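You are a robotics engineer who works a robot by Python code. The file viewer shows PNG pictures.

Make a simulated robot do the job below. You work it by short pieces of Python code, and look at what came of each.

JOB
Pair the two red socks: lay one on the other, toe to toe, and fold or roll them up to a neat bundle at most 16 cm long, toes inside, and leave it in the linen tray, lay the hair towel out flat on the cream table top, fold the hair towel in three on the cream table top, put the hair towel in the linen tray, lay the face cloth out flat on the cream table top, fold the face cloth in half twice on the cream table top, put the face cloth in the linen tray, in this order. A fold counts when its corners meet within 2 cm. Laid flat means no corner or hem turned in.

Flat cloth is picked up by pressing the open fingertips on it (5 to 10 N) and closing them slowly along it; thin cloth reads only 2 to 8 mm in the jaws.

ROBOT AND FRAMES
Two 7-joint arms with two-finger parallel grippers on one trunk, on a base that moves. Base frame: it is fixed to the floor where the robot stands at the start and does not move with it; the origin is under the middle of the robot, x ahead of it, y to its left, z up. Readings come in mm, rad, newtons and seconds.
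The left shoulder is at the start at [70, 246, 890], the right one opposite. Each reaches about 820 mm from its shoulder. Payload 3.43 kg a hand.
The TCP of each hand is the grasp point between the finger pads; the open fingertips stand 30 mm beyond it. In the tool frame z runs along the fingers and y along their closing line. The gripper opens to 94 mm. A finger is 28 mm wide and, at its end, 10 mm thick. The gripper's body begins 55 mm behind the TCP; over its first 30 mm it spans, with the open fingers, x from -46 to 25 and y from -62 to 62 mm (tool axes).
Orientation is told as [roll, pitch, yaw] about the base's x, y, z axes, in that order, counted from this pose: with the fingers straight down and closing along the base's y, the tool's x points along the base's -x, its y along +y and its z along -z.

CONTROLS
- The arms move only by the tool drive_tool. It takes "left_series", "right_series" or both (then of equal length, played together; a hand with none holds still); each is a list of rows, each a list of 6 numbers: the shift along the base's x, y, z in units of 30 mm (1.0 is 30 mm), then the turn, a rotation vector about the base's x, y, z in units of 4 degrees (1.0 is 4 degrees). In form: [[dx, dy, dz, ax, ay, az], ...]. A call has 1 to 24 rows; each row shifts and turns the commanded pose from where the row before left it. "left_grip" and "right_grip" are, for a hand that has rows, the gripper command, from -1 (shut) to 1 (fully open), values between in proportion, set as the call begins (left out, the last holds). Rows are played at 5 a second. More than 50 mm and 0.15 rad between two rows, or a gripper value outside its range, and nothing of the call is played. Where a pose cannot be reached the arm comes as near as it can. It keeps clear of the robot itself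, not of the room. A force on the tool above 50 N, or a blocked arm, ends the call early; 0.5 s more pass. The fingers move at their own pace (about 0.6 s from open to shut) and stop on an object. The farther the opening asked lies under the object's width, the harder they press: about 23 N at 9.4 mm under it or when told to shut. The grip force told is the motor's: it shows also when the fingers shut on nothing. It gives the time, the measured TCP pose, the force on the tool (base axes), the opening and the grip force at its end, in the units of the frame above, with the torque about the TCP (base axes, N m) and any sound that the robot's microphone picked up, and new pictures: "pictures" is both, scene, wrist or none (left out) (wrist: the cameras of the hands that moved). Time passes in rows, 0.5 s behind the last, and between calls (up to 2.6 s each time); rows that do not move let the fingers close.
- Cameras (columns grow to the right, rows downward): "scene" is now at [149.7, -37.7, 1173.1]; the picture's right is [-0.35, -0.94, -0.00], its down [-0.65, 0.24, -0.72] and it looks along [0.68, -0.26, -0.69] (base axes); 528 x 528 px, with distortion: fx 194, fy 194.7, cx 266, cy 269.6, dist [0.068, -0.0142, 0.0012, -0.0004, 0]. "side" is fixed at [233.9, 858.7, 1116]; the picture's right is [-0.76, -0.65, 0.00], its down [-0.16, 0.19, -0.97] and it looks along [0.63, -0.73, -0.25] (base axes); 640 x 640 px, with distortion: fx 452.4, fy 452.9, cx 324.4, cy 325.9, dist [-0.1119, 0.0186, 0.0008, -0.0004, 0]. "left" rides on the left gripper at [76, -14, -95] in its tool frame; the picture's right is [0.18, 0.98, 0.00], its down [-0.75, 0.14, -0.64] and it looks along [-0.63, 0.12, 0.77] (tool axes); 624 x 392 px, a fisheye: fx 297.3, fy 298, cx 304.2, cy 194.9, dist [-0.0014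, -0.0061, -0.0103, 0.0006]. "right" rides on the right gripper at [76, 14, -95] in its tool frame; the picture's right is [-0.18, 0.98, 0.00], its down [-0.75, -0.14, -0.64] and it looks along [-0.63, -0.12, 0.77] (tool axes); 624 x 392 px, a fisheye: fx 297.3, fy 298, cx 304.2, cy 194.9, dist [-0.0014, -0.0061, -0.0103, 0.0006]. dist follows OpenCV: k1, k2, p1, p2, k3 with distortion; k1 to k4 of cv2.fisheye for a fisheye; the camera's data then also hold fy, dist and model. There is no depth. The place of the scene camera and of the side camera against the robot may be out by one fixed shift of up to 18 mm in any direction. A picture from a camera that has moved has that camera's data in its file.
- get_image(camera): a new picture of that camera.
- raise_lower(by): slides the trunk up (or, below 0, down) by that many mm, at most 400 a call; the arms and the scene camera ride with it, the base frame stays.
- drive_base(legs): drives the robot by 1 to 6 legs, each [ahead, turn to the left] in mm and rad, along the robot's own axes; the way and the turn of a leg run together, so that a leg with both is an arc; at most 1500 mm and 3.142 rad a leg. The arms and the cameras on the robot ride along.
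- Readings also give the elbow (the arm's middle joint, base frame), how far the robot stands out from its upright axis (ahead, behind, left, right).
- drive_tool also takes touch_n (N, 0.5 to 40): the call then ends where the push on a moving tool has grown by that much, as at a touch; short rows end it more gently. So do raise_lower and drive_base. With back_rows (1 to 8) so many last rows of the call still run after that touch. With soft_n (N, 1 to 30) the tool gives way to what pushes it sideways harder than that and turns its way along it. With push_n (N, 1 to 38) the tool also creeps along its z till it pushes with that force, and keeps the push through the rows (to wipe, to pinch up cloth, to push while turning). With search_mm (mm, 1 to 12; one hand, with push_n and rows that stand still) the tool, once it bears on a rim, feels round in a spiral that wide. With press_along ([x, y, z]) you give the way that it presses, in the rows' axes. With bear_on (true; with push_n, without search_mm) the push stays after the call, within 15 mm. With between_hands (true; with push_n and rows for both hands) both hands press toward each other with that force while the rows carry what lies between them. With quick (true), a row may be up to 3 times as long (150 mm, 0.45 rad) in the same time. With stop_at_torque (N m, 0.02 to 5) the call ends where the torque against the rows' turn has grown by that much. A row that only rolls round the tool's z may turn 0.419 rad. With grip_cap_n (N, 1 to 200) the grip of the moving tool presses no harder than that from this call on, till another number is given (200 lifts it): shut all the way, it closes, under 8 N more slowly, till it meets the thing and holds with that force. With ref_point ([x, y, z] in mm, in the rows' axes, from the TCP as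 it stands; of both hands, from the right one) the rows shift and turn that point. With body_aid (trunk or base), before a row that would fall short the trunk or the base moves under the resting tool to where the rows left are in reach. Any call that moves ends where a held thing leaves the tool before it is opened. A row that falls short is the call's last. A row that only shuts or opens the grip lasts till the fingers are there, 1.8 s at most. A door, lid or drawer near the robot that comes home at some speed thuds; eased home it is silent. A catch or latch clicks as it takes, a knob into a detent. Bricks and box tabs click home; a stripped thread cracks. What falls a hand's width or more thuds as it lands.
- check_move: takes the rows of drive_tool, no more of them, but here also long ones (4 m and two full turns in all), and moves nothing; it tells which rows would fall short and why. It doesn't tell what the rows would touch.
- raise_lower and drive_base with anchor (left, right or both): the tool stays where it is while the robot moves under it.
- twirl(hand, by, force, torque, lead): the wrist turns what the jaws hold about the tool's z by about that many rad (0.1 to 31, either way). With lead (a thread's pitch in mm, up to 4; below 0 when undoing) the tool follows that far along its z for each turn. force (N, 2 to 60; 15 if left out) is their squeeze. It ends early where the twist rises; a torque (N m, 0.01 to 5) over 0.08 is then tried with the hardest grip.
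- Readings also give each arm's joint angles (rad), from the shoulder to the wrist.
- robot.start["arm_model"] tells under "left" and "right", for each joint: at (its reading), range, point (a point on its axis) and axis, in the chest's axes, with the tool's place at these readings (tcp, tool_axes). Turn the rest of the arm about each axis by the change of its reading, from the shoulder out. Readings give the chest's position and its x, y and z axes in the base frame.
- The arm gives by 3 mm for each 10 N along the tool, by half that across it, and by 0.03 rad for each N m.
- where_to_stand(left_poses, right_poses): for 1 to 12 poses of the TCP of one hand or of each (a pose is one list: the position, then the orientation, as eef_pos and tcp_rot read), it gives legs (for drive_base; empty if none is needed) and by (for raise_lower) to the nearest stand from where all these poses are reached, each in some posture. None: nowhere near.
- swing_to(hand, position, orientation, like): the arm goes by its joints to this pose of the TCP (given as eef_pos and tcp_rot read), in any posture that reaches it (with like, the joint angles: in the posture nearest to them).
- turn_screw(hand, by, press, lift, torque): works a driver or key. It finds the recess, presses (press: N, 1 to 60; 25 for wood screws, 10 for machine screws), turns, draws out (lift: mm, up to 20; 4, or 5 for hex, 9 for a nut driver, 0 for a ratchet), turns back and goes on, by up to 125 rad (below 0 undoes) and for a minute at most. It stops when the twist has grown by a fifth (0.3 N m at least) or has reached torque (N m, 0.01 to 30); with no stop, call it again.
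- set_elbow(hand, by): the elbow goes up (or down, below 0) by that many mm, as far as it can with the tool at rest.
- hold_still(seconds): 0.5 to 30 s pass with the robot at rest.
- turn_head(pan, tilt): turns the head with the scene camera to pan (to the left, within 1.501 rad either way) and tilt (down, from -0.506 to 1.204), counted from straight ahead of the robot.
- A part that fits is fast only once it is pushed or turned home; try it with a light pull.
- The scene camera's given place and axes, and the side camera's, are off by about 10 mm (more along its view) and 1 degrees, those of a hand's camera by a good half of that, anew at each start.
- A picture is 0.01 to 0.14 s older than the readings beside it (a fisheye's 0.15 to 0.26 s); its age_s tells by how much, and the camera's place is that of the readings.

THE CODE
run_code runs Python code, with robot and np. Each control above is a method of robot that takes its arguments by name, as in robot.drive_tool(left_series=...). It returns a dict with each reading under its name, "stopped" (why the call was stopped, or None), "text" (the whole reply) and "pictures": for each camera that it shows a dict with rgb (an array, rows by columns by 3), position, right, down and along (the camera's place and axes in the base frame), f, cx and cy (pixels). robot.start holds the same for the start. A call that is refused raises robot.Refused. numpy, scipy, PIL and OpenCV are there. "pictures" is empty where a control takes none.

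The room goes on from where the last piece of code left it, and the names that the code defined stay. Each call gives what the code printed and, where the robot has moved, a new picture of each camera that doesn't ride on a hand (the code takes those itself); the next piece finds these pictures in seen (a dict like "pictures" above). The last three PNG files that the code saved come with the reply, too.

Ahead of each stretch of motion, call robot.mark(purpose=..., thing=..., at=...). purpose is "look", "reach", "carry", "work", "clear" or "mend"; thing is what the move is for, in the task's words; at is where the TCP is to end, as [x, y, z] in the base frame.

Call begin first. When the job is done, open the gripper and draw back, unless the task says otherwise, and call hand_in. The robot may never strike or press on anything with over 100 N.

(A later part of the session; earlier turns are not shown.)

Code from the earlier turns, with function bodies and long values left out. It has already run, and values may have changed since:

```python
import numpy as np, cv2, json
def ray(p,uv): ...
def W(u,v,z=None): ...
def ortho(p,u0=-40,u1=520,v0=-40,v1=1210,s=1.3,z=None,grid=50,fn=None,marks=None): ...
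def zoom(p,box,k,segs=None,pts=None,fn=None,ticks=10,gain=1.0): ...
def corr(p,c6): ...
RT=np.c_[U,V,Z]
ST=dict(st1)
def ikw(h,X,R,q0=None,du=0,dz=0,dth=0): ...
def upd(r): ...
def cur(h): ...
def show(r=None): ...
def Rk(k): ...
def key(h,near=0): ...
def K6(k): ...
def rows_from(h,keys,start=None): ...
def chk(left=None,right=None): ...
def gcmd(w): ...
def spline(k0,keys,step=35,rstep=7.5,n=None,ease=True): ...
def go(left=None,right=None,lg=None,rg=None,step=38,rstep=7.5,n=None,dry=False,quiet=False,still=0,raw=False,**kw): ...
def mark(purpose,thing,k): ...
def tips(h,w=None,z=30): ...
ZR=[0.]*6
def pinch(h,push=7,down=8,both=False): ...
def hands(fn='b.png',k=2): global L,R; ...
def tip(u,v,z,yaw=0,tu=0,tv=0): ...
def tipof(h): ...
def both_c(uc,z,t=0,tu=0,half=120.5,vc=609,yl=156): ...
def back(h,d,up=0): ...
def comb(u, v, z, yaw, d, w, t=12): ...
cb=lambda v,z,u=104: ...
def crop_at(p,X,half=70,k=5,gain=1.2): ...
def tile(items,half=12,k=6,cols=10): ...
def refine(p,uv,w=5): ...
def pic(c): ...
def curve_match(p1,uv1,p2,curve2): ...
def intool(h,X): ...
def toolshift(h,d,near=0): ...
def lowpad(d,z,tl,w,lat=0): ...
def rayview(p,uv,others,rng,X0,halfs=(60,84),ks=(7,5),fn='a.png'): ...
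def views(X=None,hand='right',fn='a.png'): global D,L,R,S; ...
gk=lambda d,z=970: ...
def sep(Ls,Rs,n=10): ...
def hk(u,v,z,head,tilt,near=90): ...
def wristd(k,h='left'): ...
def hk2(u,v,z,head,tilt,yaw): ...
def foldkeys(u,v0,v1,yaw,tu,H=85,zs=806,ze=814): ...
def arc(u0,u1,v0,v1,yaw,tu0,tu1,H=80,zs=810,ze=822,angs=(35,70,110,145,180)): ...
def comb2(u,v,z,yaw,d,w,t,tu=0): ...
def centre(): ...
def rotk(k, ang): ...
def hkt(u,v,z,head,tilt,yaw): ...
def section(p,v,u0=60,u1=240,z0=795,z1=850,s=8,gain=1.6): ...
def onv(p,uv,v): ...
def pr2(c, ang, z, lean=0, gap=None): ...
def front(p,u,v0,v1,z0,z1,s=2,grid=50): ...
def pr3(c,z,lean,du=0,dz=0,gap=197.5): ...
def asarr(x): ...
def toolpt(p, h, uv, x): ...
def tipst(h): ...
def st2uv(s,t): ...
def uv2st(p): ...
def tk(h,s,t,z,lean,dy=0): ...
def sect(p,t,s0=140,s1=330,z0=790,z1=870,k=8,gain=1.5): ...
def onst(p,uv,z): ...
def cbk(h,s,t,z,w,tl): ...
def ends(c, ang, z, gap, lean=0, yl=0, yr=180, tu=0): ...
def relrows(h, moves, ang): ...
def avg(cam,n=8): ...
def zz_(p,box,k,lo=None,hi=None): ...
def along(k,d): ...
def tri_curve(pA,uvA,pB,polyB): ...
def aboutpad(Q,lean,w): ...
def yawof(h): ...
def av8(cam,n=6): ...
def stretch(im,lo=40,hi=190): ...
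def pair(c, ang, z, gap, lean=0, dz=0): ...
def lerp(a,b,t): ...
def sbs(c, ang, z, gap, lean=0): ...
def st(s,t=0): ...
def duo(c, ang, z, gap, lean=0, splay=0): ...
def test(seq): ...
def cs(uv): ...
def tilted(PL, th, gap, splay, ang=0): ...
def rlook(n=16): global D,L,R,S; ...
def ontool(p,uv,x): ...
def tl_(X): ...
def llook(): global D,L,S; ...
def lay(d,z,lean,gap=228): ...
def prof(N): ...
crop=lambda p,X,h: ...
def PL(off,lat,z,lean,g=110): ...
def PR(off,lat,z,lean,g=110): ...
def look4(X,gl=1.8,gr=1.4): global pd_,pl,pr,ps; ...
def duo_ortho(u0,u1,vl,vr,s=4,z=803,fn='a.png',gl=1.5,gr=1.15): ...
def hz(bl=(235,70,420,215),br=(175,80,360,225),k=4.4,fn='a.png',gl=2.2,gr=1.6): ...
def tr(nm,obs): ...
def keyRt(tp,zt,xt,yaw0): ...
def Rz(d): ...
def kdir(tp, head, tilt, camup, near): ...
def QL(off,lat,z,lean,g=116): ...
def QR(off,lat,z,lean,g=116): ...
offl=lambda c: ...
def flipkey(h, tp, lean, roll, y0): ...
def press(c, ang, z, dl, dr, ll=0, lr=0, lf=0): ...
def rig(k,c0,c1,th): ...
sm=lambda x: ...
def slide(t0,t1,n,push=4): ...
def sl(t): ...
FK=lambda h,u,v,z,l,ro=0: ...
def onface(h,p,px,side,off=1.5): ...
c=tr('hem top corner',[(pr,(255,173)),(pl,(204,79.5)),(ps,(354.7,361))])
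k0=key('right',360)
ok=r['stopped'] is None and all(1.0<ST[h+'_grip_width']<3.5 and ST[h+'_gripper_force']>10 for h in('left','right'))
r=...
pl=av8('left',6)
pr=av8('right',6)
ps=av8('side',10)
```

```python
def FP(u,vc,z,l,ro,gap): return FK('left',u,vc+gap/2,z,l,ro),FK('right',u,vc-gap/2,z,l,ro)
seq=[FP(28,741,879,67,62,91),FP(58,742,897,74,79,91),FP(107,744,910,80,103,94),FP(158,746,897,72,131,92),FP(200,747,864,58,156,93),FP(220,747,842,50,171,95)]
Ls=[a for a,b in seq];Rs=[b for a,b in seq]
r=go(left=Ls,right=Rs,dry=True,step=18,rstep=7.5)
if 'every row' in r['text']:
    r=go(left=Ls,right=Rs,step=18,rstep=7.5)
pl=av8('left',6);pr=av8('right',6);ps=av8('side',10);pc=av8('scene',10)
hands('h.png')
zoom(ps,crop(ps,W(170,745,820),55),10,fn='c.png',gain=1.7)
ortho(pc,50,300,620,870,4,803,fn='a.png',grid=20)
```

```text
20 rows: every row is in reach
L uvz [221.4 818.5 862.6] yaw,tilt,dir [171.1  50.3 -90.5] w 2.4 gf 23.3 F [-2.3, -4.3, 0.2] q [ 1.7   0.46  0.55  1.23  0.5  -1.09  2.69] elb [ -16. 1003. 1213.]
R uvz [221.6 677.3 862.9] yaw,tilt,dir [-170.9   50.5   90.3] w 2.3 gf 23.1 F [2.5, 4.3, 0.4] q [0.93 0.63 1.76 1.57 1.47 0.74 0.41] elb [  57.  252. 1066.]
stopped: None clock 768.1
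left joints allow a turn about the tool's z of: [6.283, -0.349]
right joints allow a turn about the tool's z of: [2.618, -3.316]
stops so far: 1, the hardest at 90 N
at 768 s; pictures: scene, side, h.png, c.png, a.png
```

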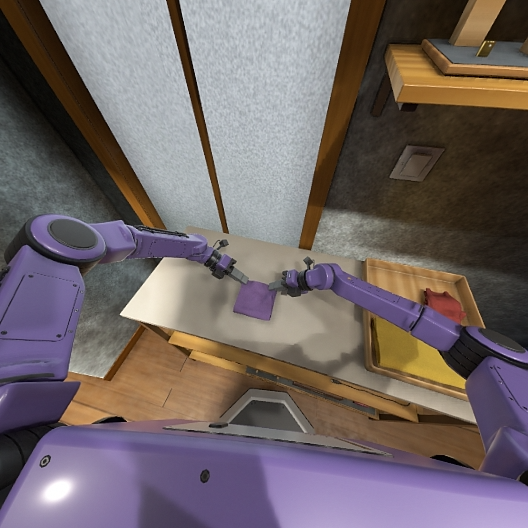

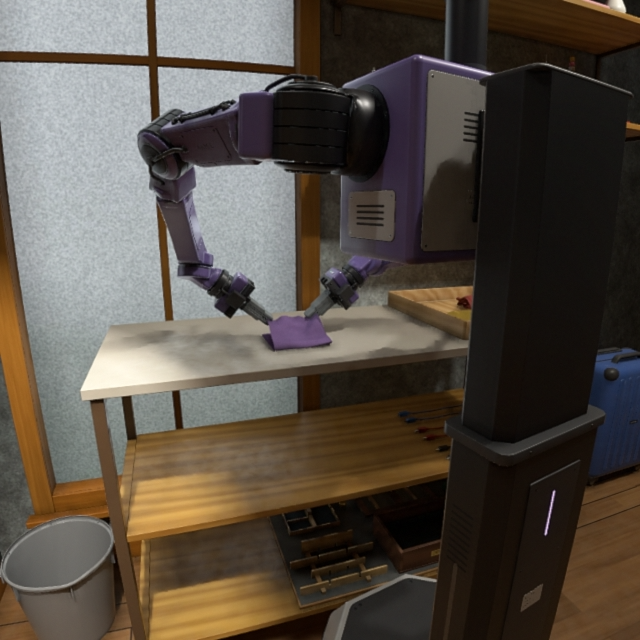

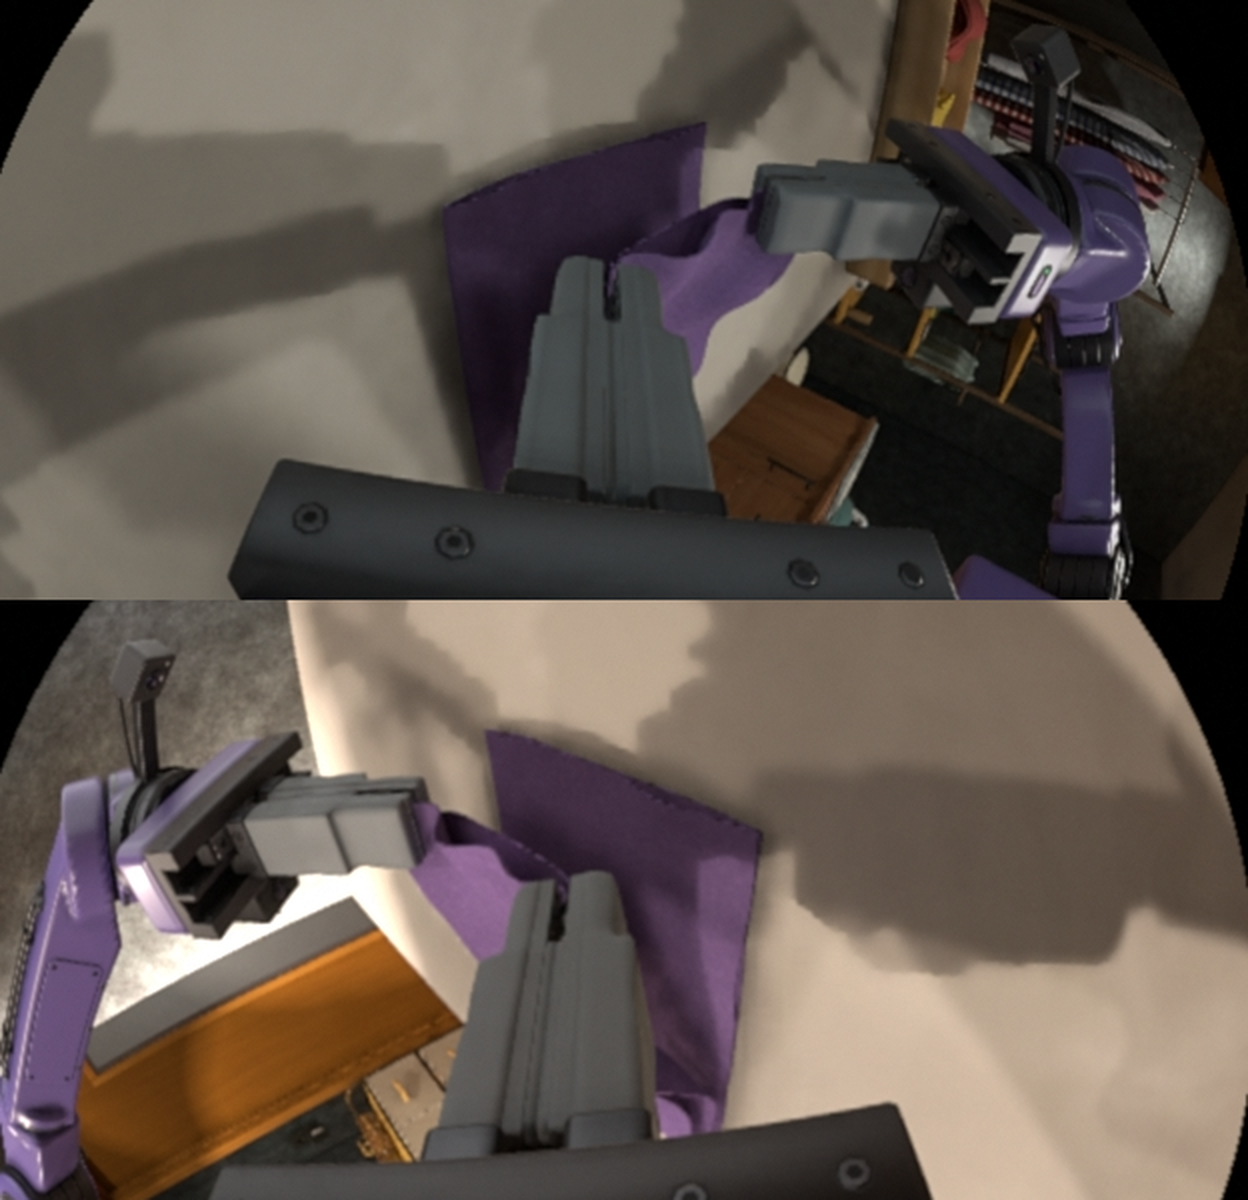

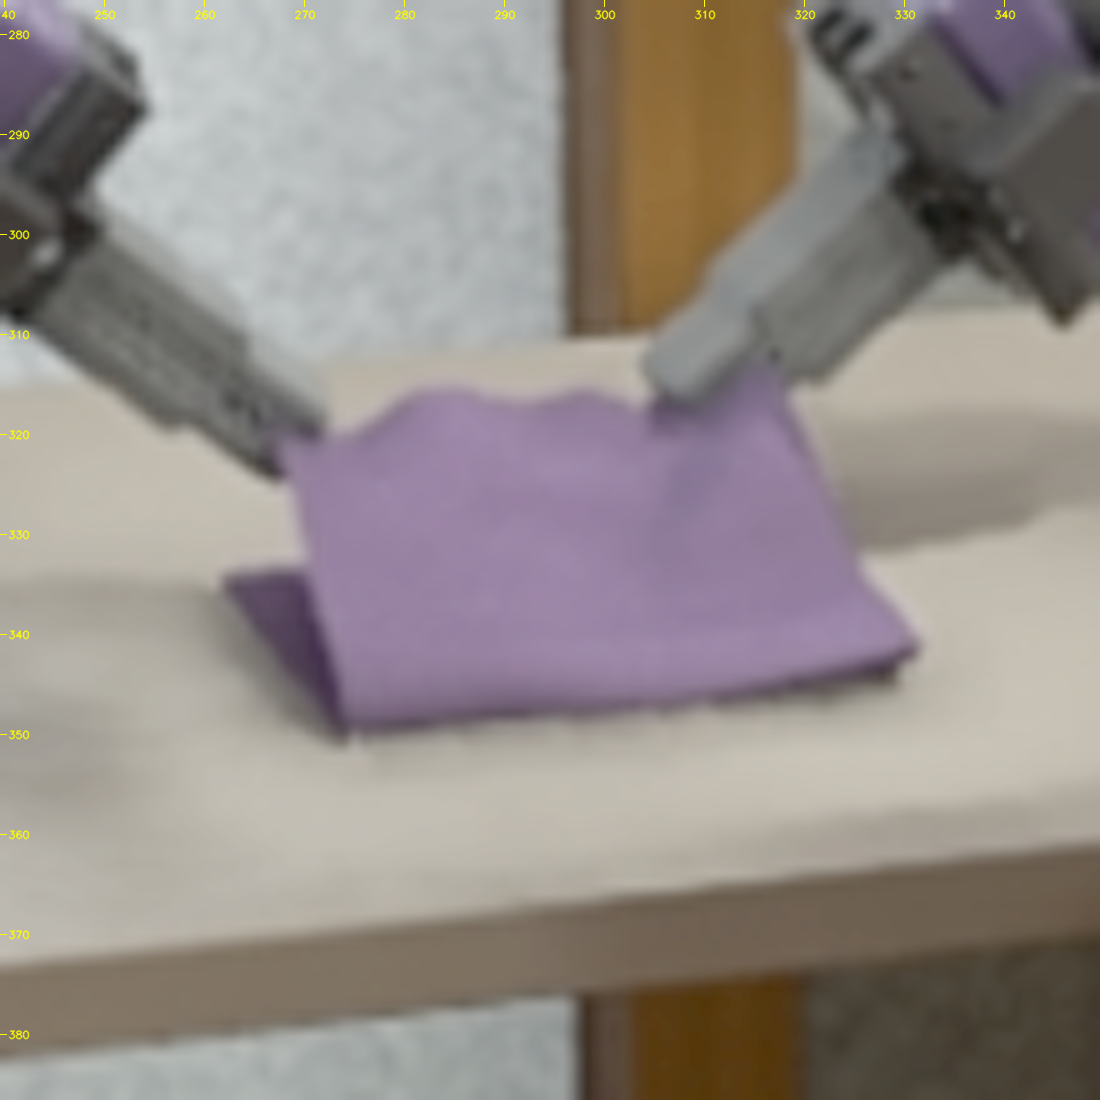

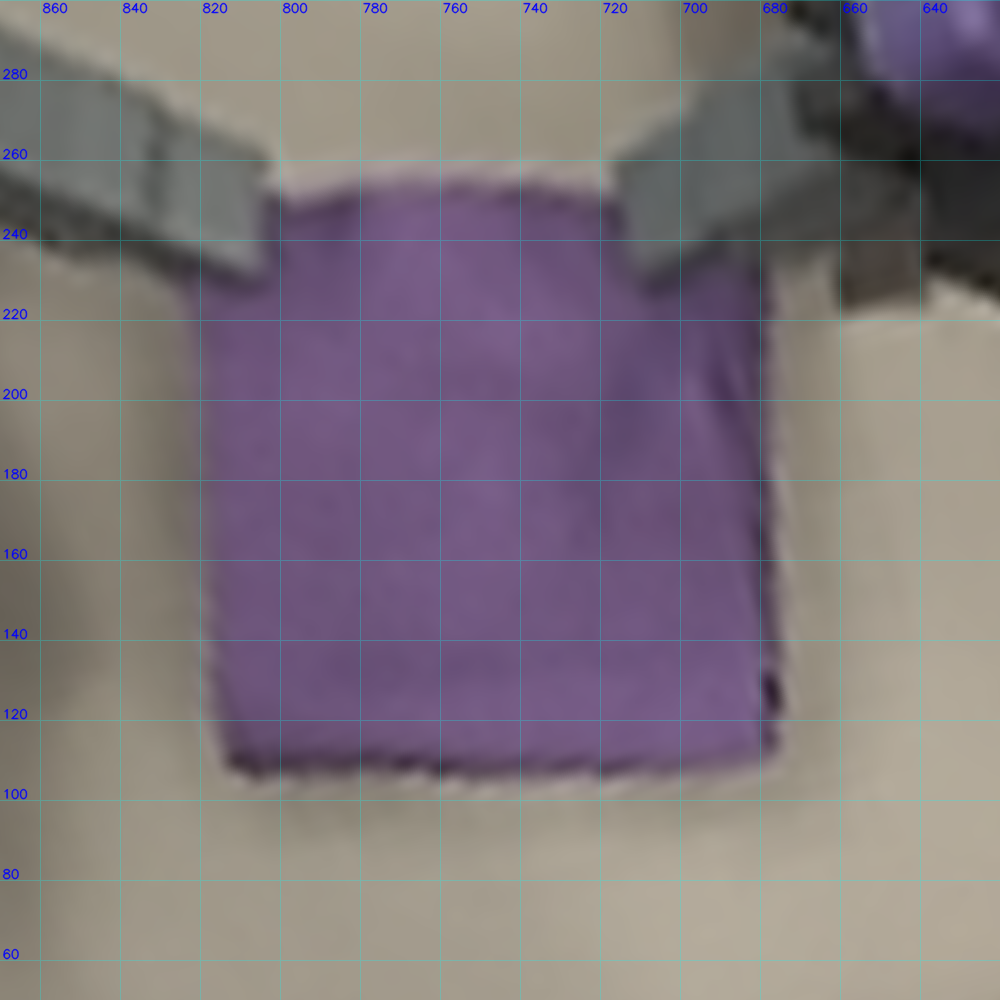

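```python
bH=tr('bottom hem corner',[(pl,(353,61)),(pr,(381.5,116))]);bF=tr('bottom fold corner',[(pl,(222,104.5)),(pr,(242.5,65))])
for h,n in (('left',180),('right',180)): print(h,along(key(h,n),30).round(1))
tr('held fold side at finger',[(ps,(266.5,319)),(pr,(206,134))])
zoom(pl,(290,50,420,150),10,fn='a.png',gain=2.0)
zoom(pr,(180,55,310,160),10,fn='b.png',gain=1.6)
zoom(pr,(310,200,390,275),12,fn='c.png',gain=1.8)
```

```text
bottom hem corner [241.2 676.8 801.6] [0.4 0.6]
bottom fold corner [242.5 812.3 802.6] [0.6 0.4]
left [ 2.212e+02  7.955e+02  8.434e+02  1.711e+02 -5.000e-01 -5.030e+01]
right [ 2.215e+02  7.004e+02  8.438e+02  1.891e+02 -3.000e-01  5.050e+01]
held fold side at finger [199.5 805.6 849.4] [1.1 3.4]
at 768 s; pictures: a.png, b.png, c.png
```

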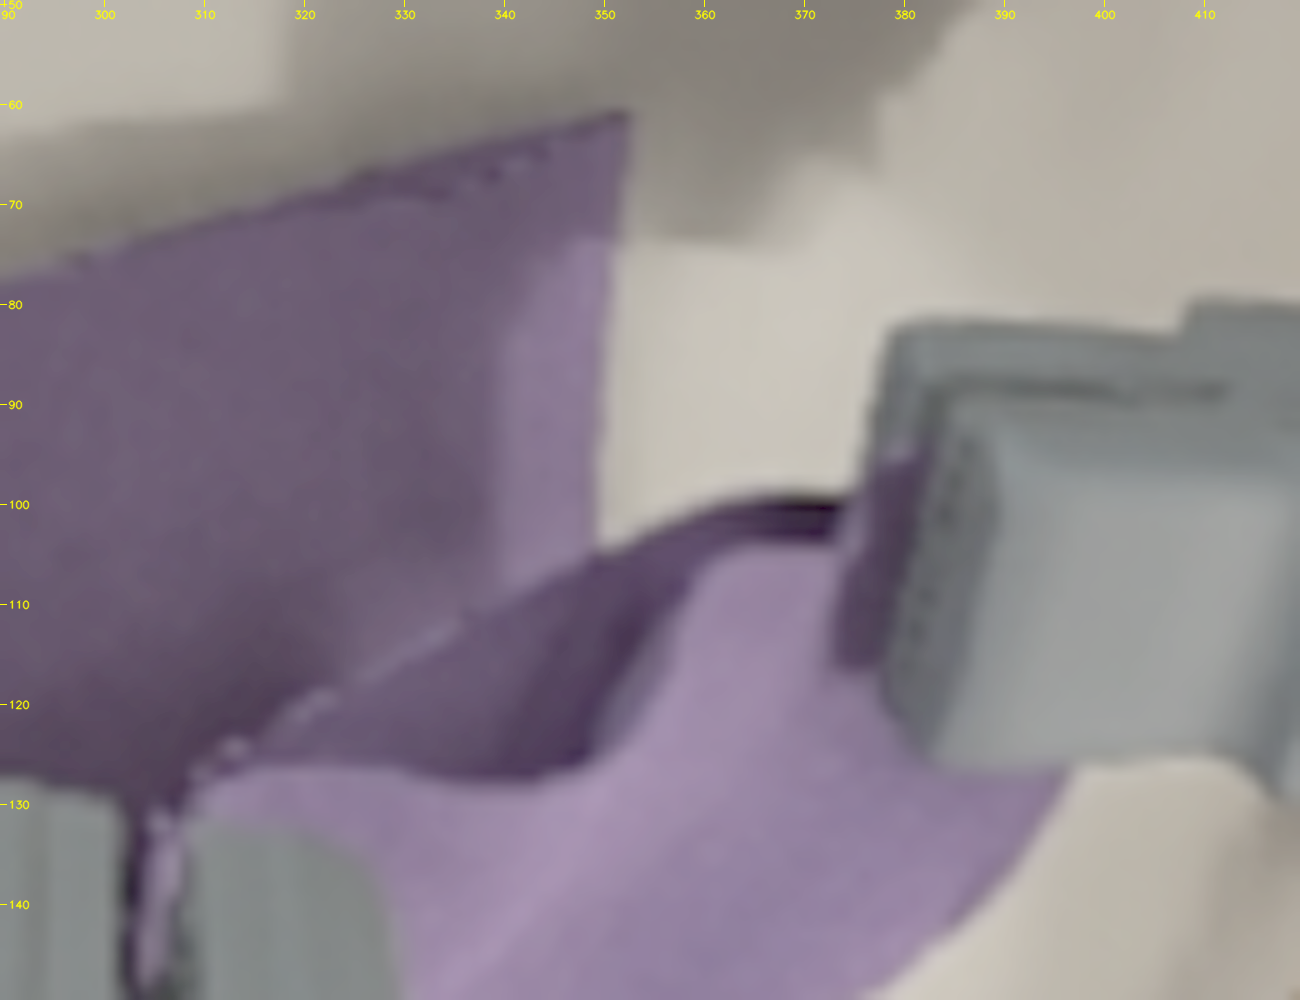

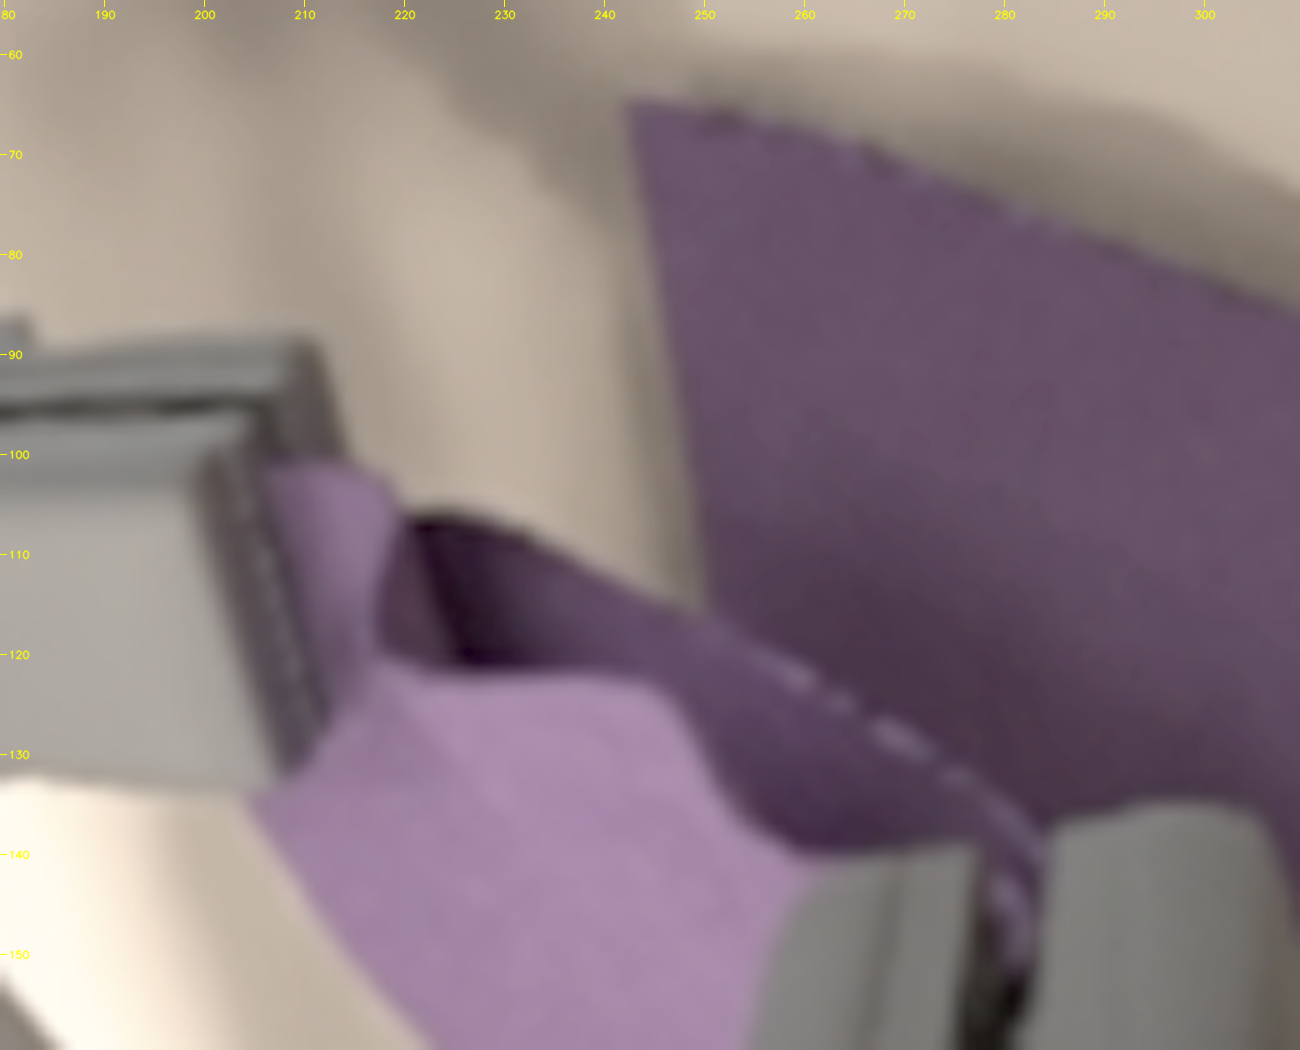

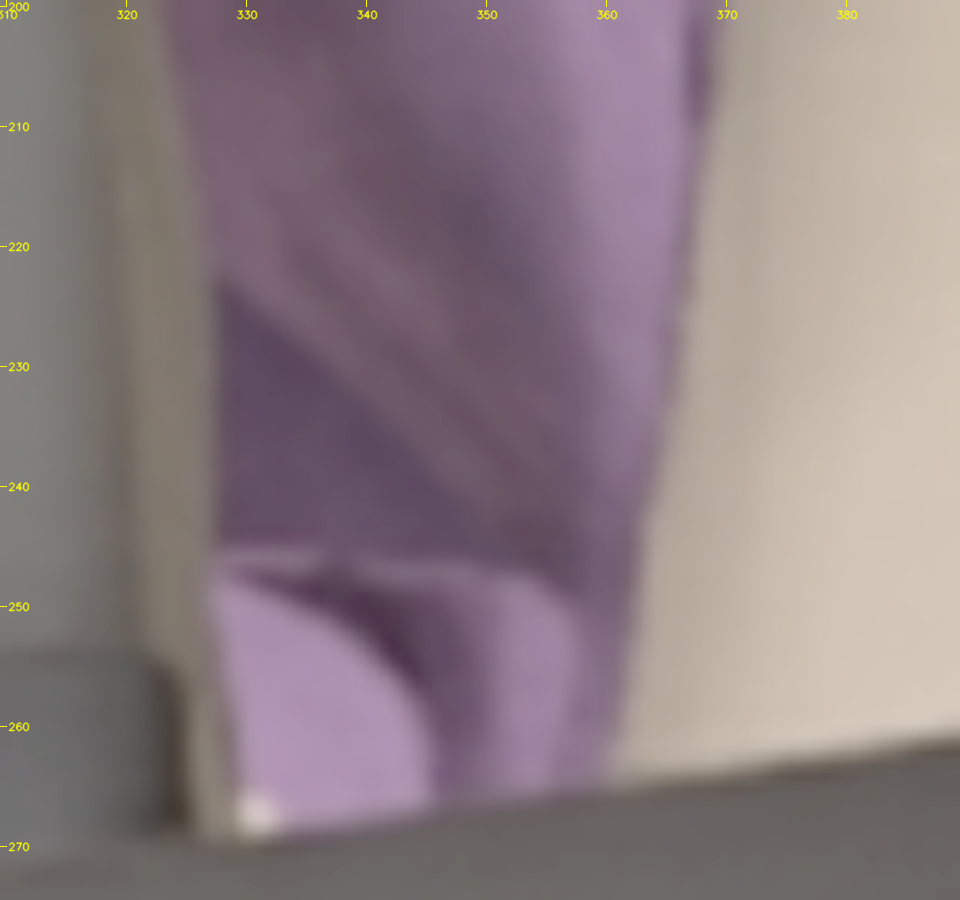

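```python
land=[FP(230,748,830,47,177,96),FP(236,748.3,821,45,180,97)]
out=[FP(236,748,848,43,180,150),FP(228,748,885,30,180,230)]
print('land',test(land+out))
lp=FK('left',215,930,930,20,150)
for vg,lean,hd in ((450,70,0),(470,60,0),(500,70,0),(450,80,0),(520,75,10),(450,45,0)):
    R_=[a[1] for a in land+out]+[tip(175,733,850,180),tip(175,733,806,180),tip(140,650,806,235),tip(49,vg,806,270),tip(45,vg,850,270,5,0),
        kdir((-20,vg,870),hd,40,False,270),None]
    h_=np.radians(hd);fk=lambda u,z,l:tip(u,vg,z,270+hd,l*np.cos(h_),l*np.sin(h_))
    R_=R_[:-2]+[fk(-30,870,35),fk(-60,815,lean),fk(-10,800,lean),fk(40,880,40),fk(100,950,15),tip(250,350,965,270,10,0),tip(415,264,935,270,15,0),tip(350,264,865,270,25,0),tip(293,264,818,270,35,0)]
    L_=[a[0] for a in land+out]+[lp]*(len(R_)-4)
    r=robot.check_move(left_series=rows_from('left',L_),right_series=rows_from('right',R_));print(vg,lean,hd,r['text'][:330])
```

```text
land every row is in reach
450 70 0 right hand would fall short: row 10, 11, 12, 13, 14, 15 (row 10: joint 4 at its end (1 is at the shoulder); short by 88.0 mm and 0.506 rad; another posture of the arm reaches the last pose; with body_aid the robot looks for a place from which the rows are in reach)
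470 60 0 right hand would fall short: row 10, 11, 12, 13, 14 (row 10: joint 4 at its end (1 is at the shoulder); short by 83.0 mm and 0.471 rad; another posture of the arm reaches the last pose; with body_aid the robot looks for a place from which the rows are in reach)
500 70 0 right hand would fall short: row 10, 11, 12, 13, 14, 15 (row 10: joint 4 at its end (1 is at the shoulder); short by 72.0 mm and 0.401 rad; another posture of the arm reaches the last pose; with body_aid the robot looks for a place from which the rows are in reach)
450 80 0 right hand would fall short: row 10, 11, 12, 13, 14, 15 (row 10: joint 4 at its end (1 is at the shoulder); short by 88.0 mm and 0.506 rad; another posture of the arm reaches the last pose; with body_aid the robot looks for a place from which the rows are in reach)
520 75 10 right hand would fall short: row 10, 11, 12, 13, 14, 15, 16 (row 10: joint 4 at its end (1 is at the shoulder); short by 64.0 mm and 0.384 rad; another posture of the arm reaches the last pose; with body_aid the robot looks for a place from which the rows are in reach)
450 45 0 right hand would fall short: row 10, 11, 12, 13, 14 (row 10: joint 4 at its end (1 is at the shoulder); short by 88.0 mm and 0.506 rad; another posture of the arm reaches the last pose; with body_aid the robot looks for a place from which the rows are in reach)
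at 768 s; pictures: scene, side
```

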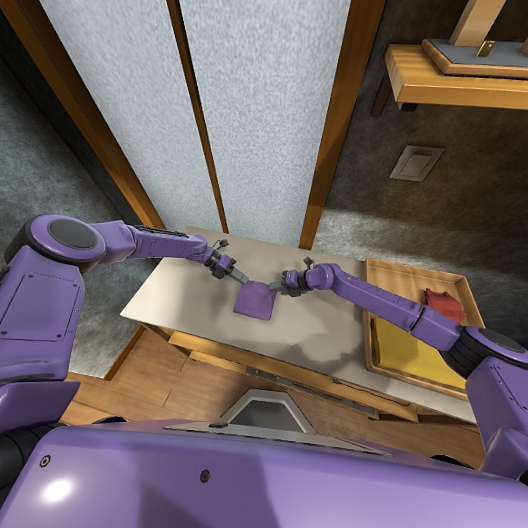

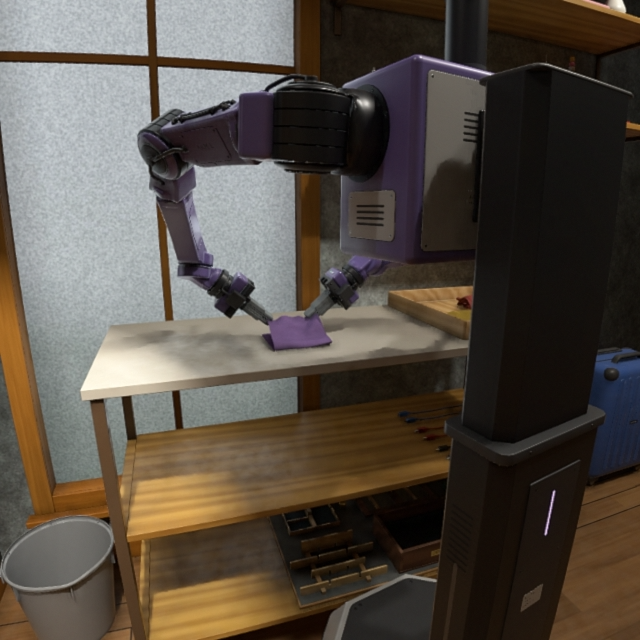

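```python
r=go(left=[a for a,b in land],right=[b for a,b in land],step=9,rstep=5)
if r['stopped'] is None:
    out=[FP(236,748.3,838,45,180,131),FP(235,748.3,866,42,180,185)]
    mark('clear','face cloth',out[-1][1])
    r=upd(robot.drive_tool(left_series=[ZR],right_series=[ZR],left_grip=gcmd(14),right_grip=gcmd(14)));show(r)
    if r['stopped'] is None:
        r=go(left=[a for a,b in out],right=[b for a,b in out],step=12,rstep=5)
pl=av8('left',8);pr=av8('right',8);ps=av8('side',10);pc=av8('scene',10)
hands('h.png')
zoom(ps,crop(ps,W(170,745,820),50),11,fn='c.png',gain=1.7)
ortho(pc,50,300,620,870,4,806,fn='a.png',grid=20)
```

```text
L uvz [236.  818.2 842. ] yaw,tilt,dir [179.5  45.2 -90.6] w 2.4 gf 22.6 F [-3.8, -5.2, -0.3] q [ 1.67  0.37  0.5   1.14  0.52 -1.06  2.85] elb [  -5.  980. 1213.]
R uvz [235.5 678.7 841.5] yaw,tilt,dir [-179.7   45.1   90.4] w 2.4 gf 22.8 F [3.7, 6.5, 0.8] q [0.97 0.56 1.72 1.46 1.42 0.8  0.58] elb [  64.  265. 1066.]
stopped: None clock 769.4
left joints allow a turn about the tool's z of: [6.283, -0.175]
right joints allow a turn about the tool's z of: [2.443, -3.491]
stops so far: 1, the hardest at 90 N
L uvz [237.2 817.5 842.7] yaw,tilt,dir [179.5  45.3 -90.6] w 14.3 gf 0.1 F [-0.2, 0.2, -0.2] q [ 1.67  0.36  0.5   1.13  0.52 -1.07  2.85] elb [  -2.  981. 1210.]
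R uvz [235.9 680.7 841.9] yaw,tilt,dir [180.   45.4  90.6] w 13.9 gf 0.1 F [0.0, -0.1, 0.1] q [0.97 0.56 1.72 1.46 1.42 0.79 0.58] elb [  66.  268. 1065.]
stopped: None clock 770.9
left joints allow a turn about the tool's z of: [6.283, -0.175]
right joints allow a turn about the tool's z of: [2.443, -3.491]
stops so far: 1, the hardest at 90 N
L uvz [233.4 861.6 886.6] yaw,tilt,dir [-179.8   41.7  -89.7] w 14.3 gf 0.0 F [-0.3, 0.0, -0.5] q [ 1.84  0.44  0.41  1.24  0.48 -1.1   2.9 ] elb [ -17.  996. 1254.]
R uvz [232.4 630.8 887.4] yaw,tilt,dir [179.9  41.5  89.7] w 13.9 gf 0.2 F [1.3, 0.3, -0.6] q [1.06 0.74 1.7  1.66 1.38 0.9  0.66] elb [  62.  224. 1097.]
stopped: None clock 772.8
left joints allow a turn about the tool's z of: [6.283, -0.175]
right joints allow a turn about the tool's z of: [2.443, -3.665]
stops so far: 1, the hardest at 90 N
at 773 s; pictures: scene, side, h.png, c.png, a.png
```

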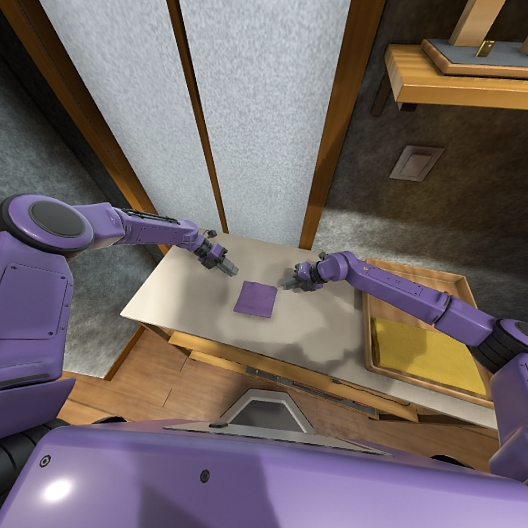

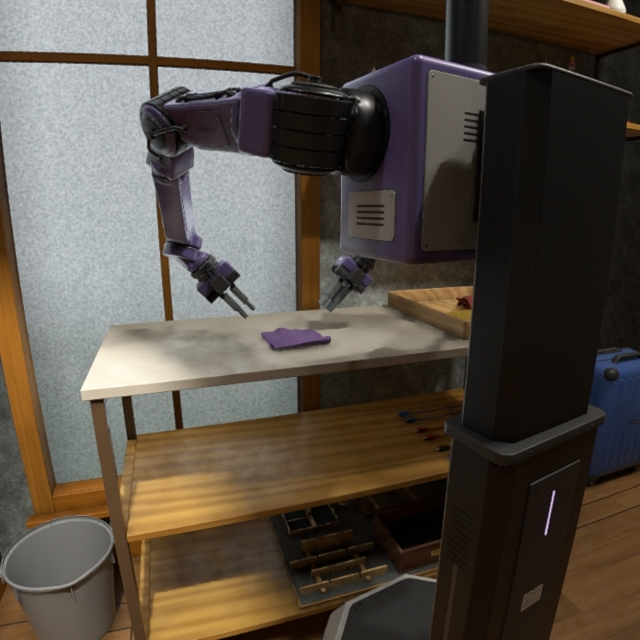

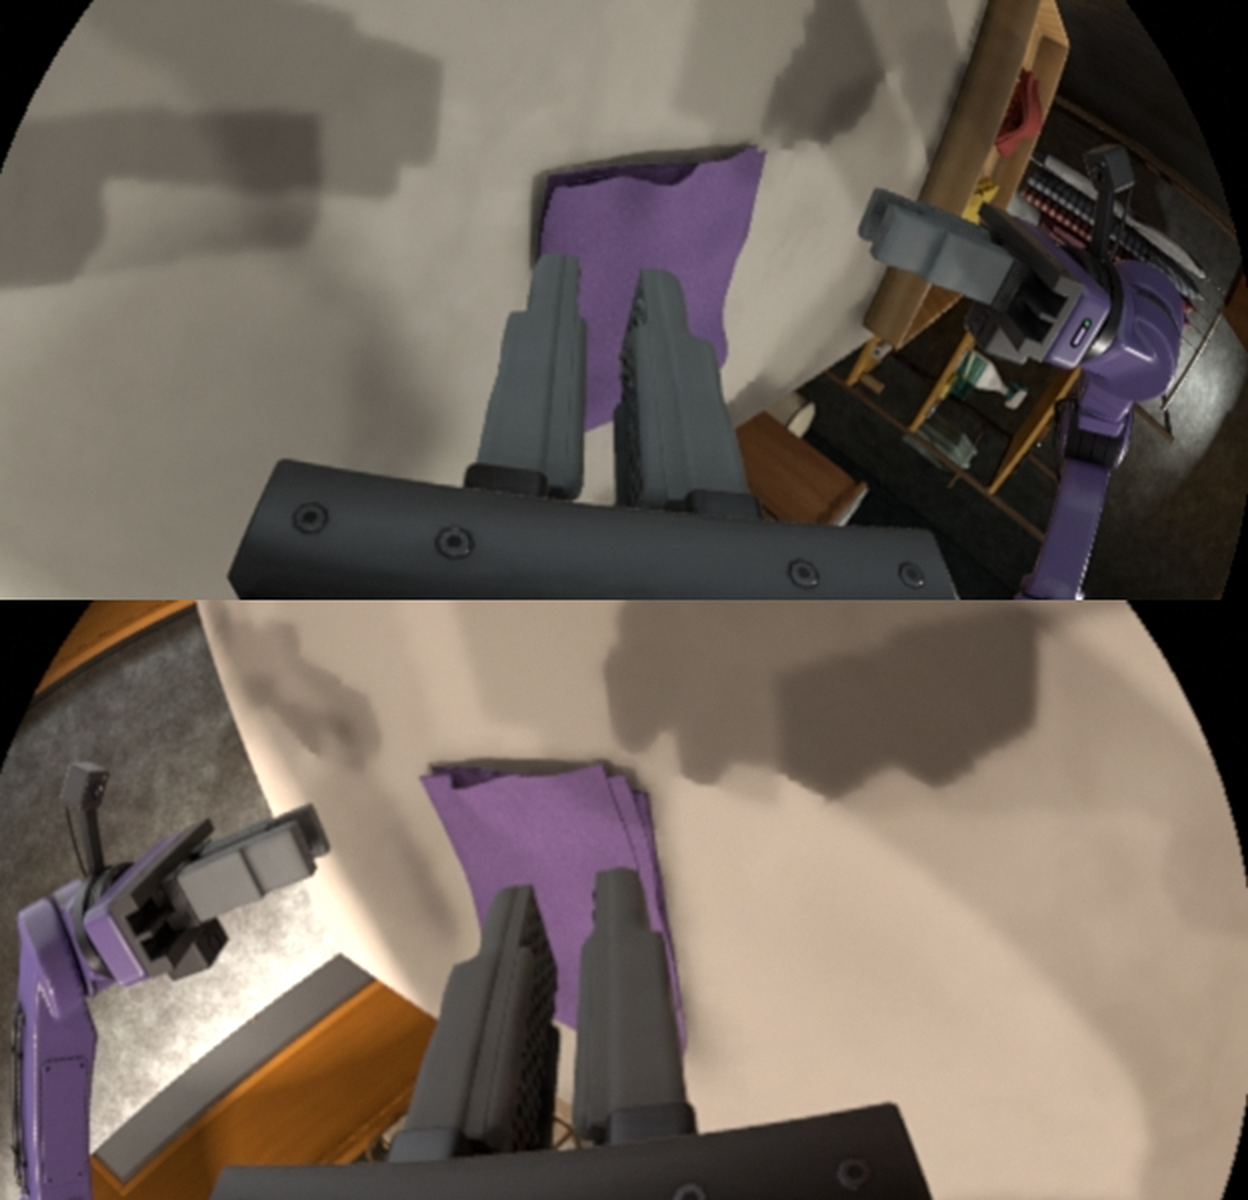

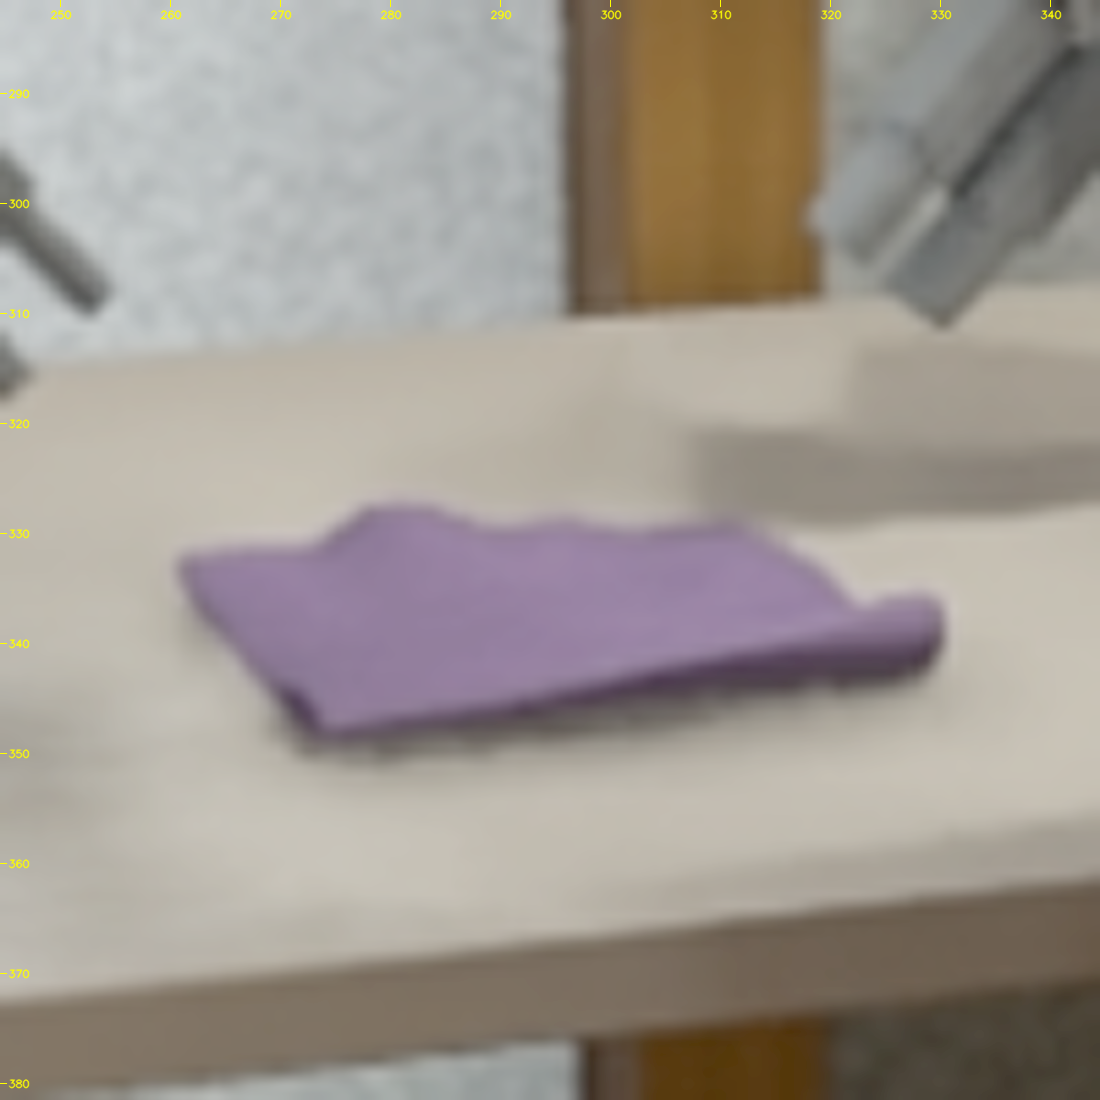

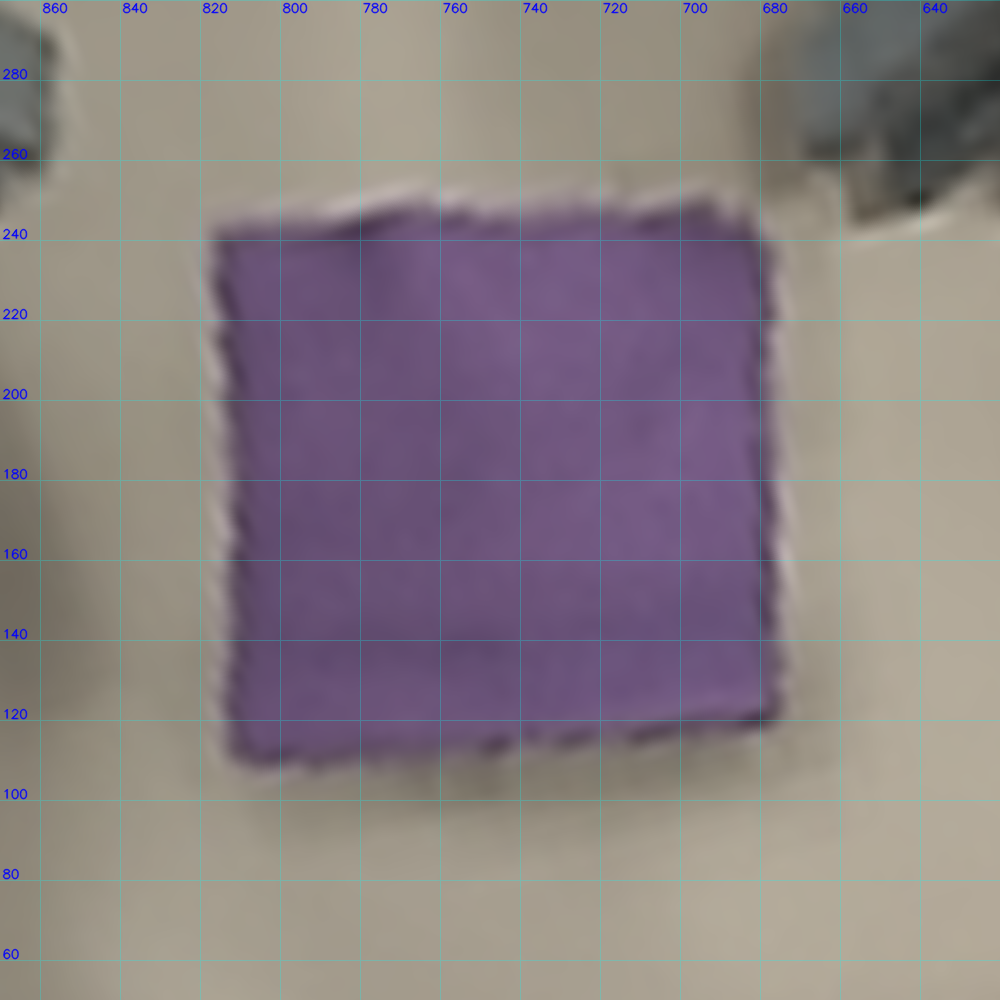

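```python
pl=av8('left',20);pr=av8('right',20)
zoom(pr,(285,70,340,120),22,fn='a.png',gain=1.4,ticks=5)
zoom(pl,(345,60,400,110),22,fn='b.png',gain=1.6,ticks=5)
zoom(pl,(260,65,360,125),14,fn='c.png',gain=1.9,ticks=10)
```

```text
at 773 s; pictures: a.png, b.png, c.png
```

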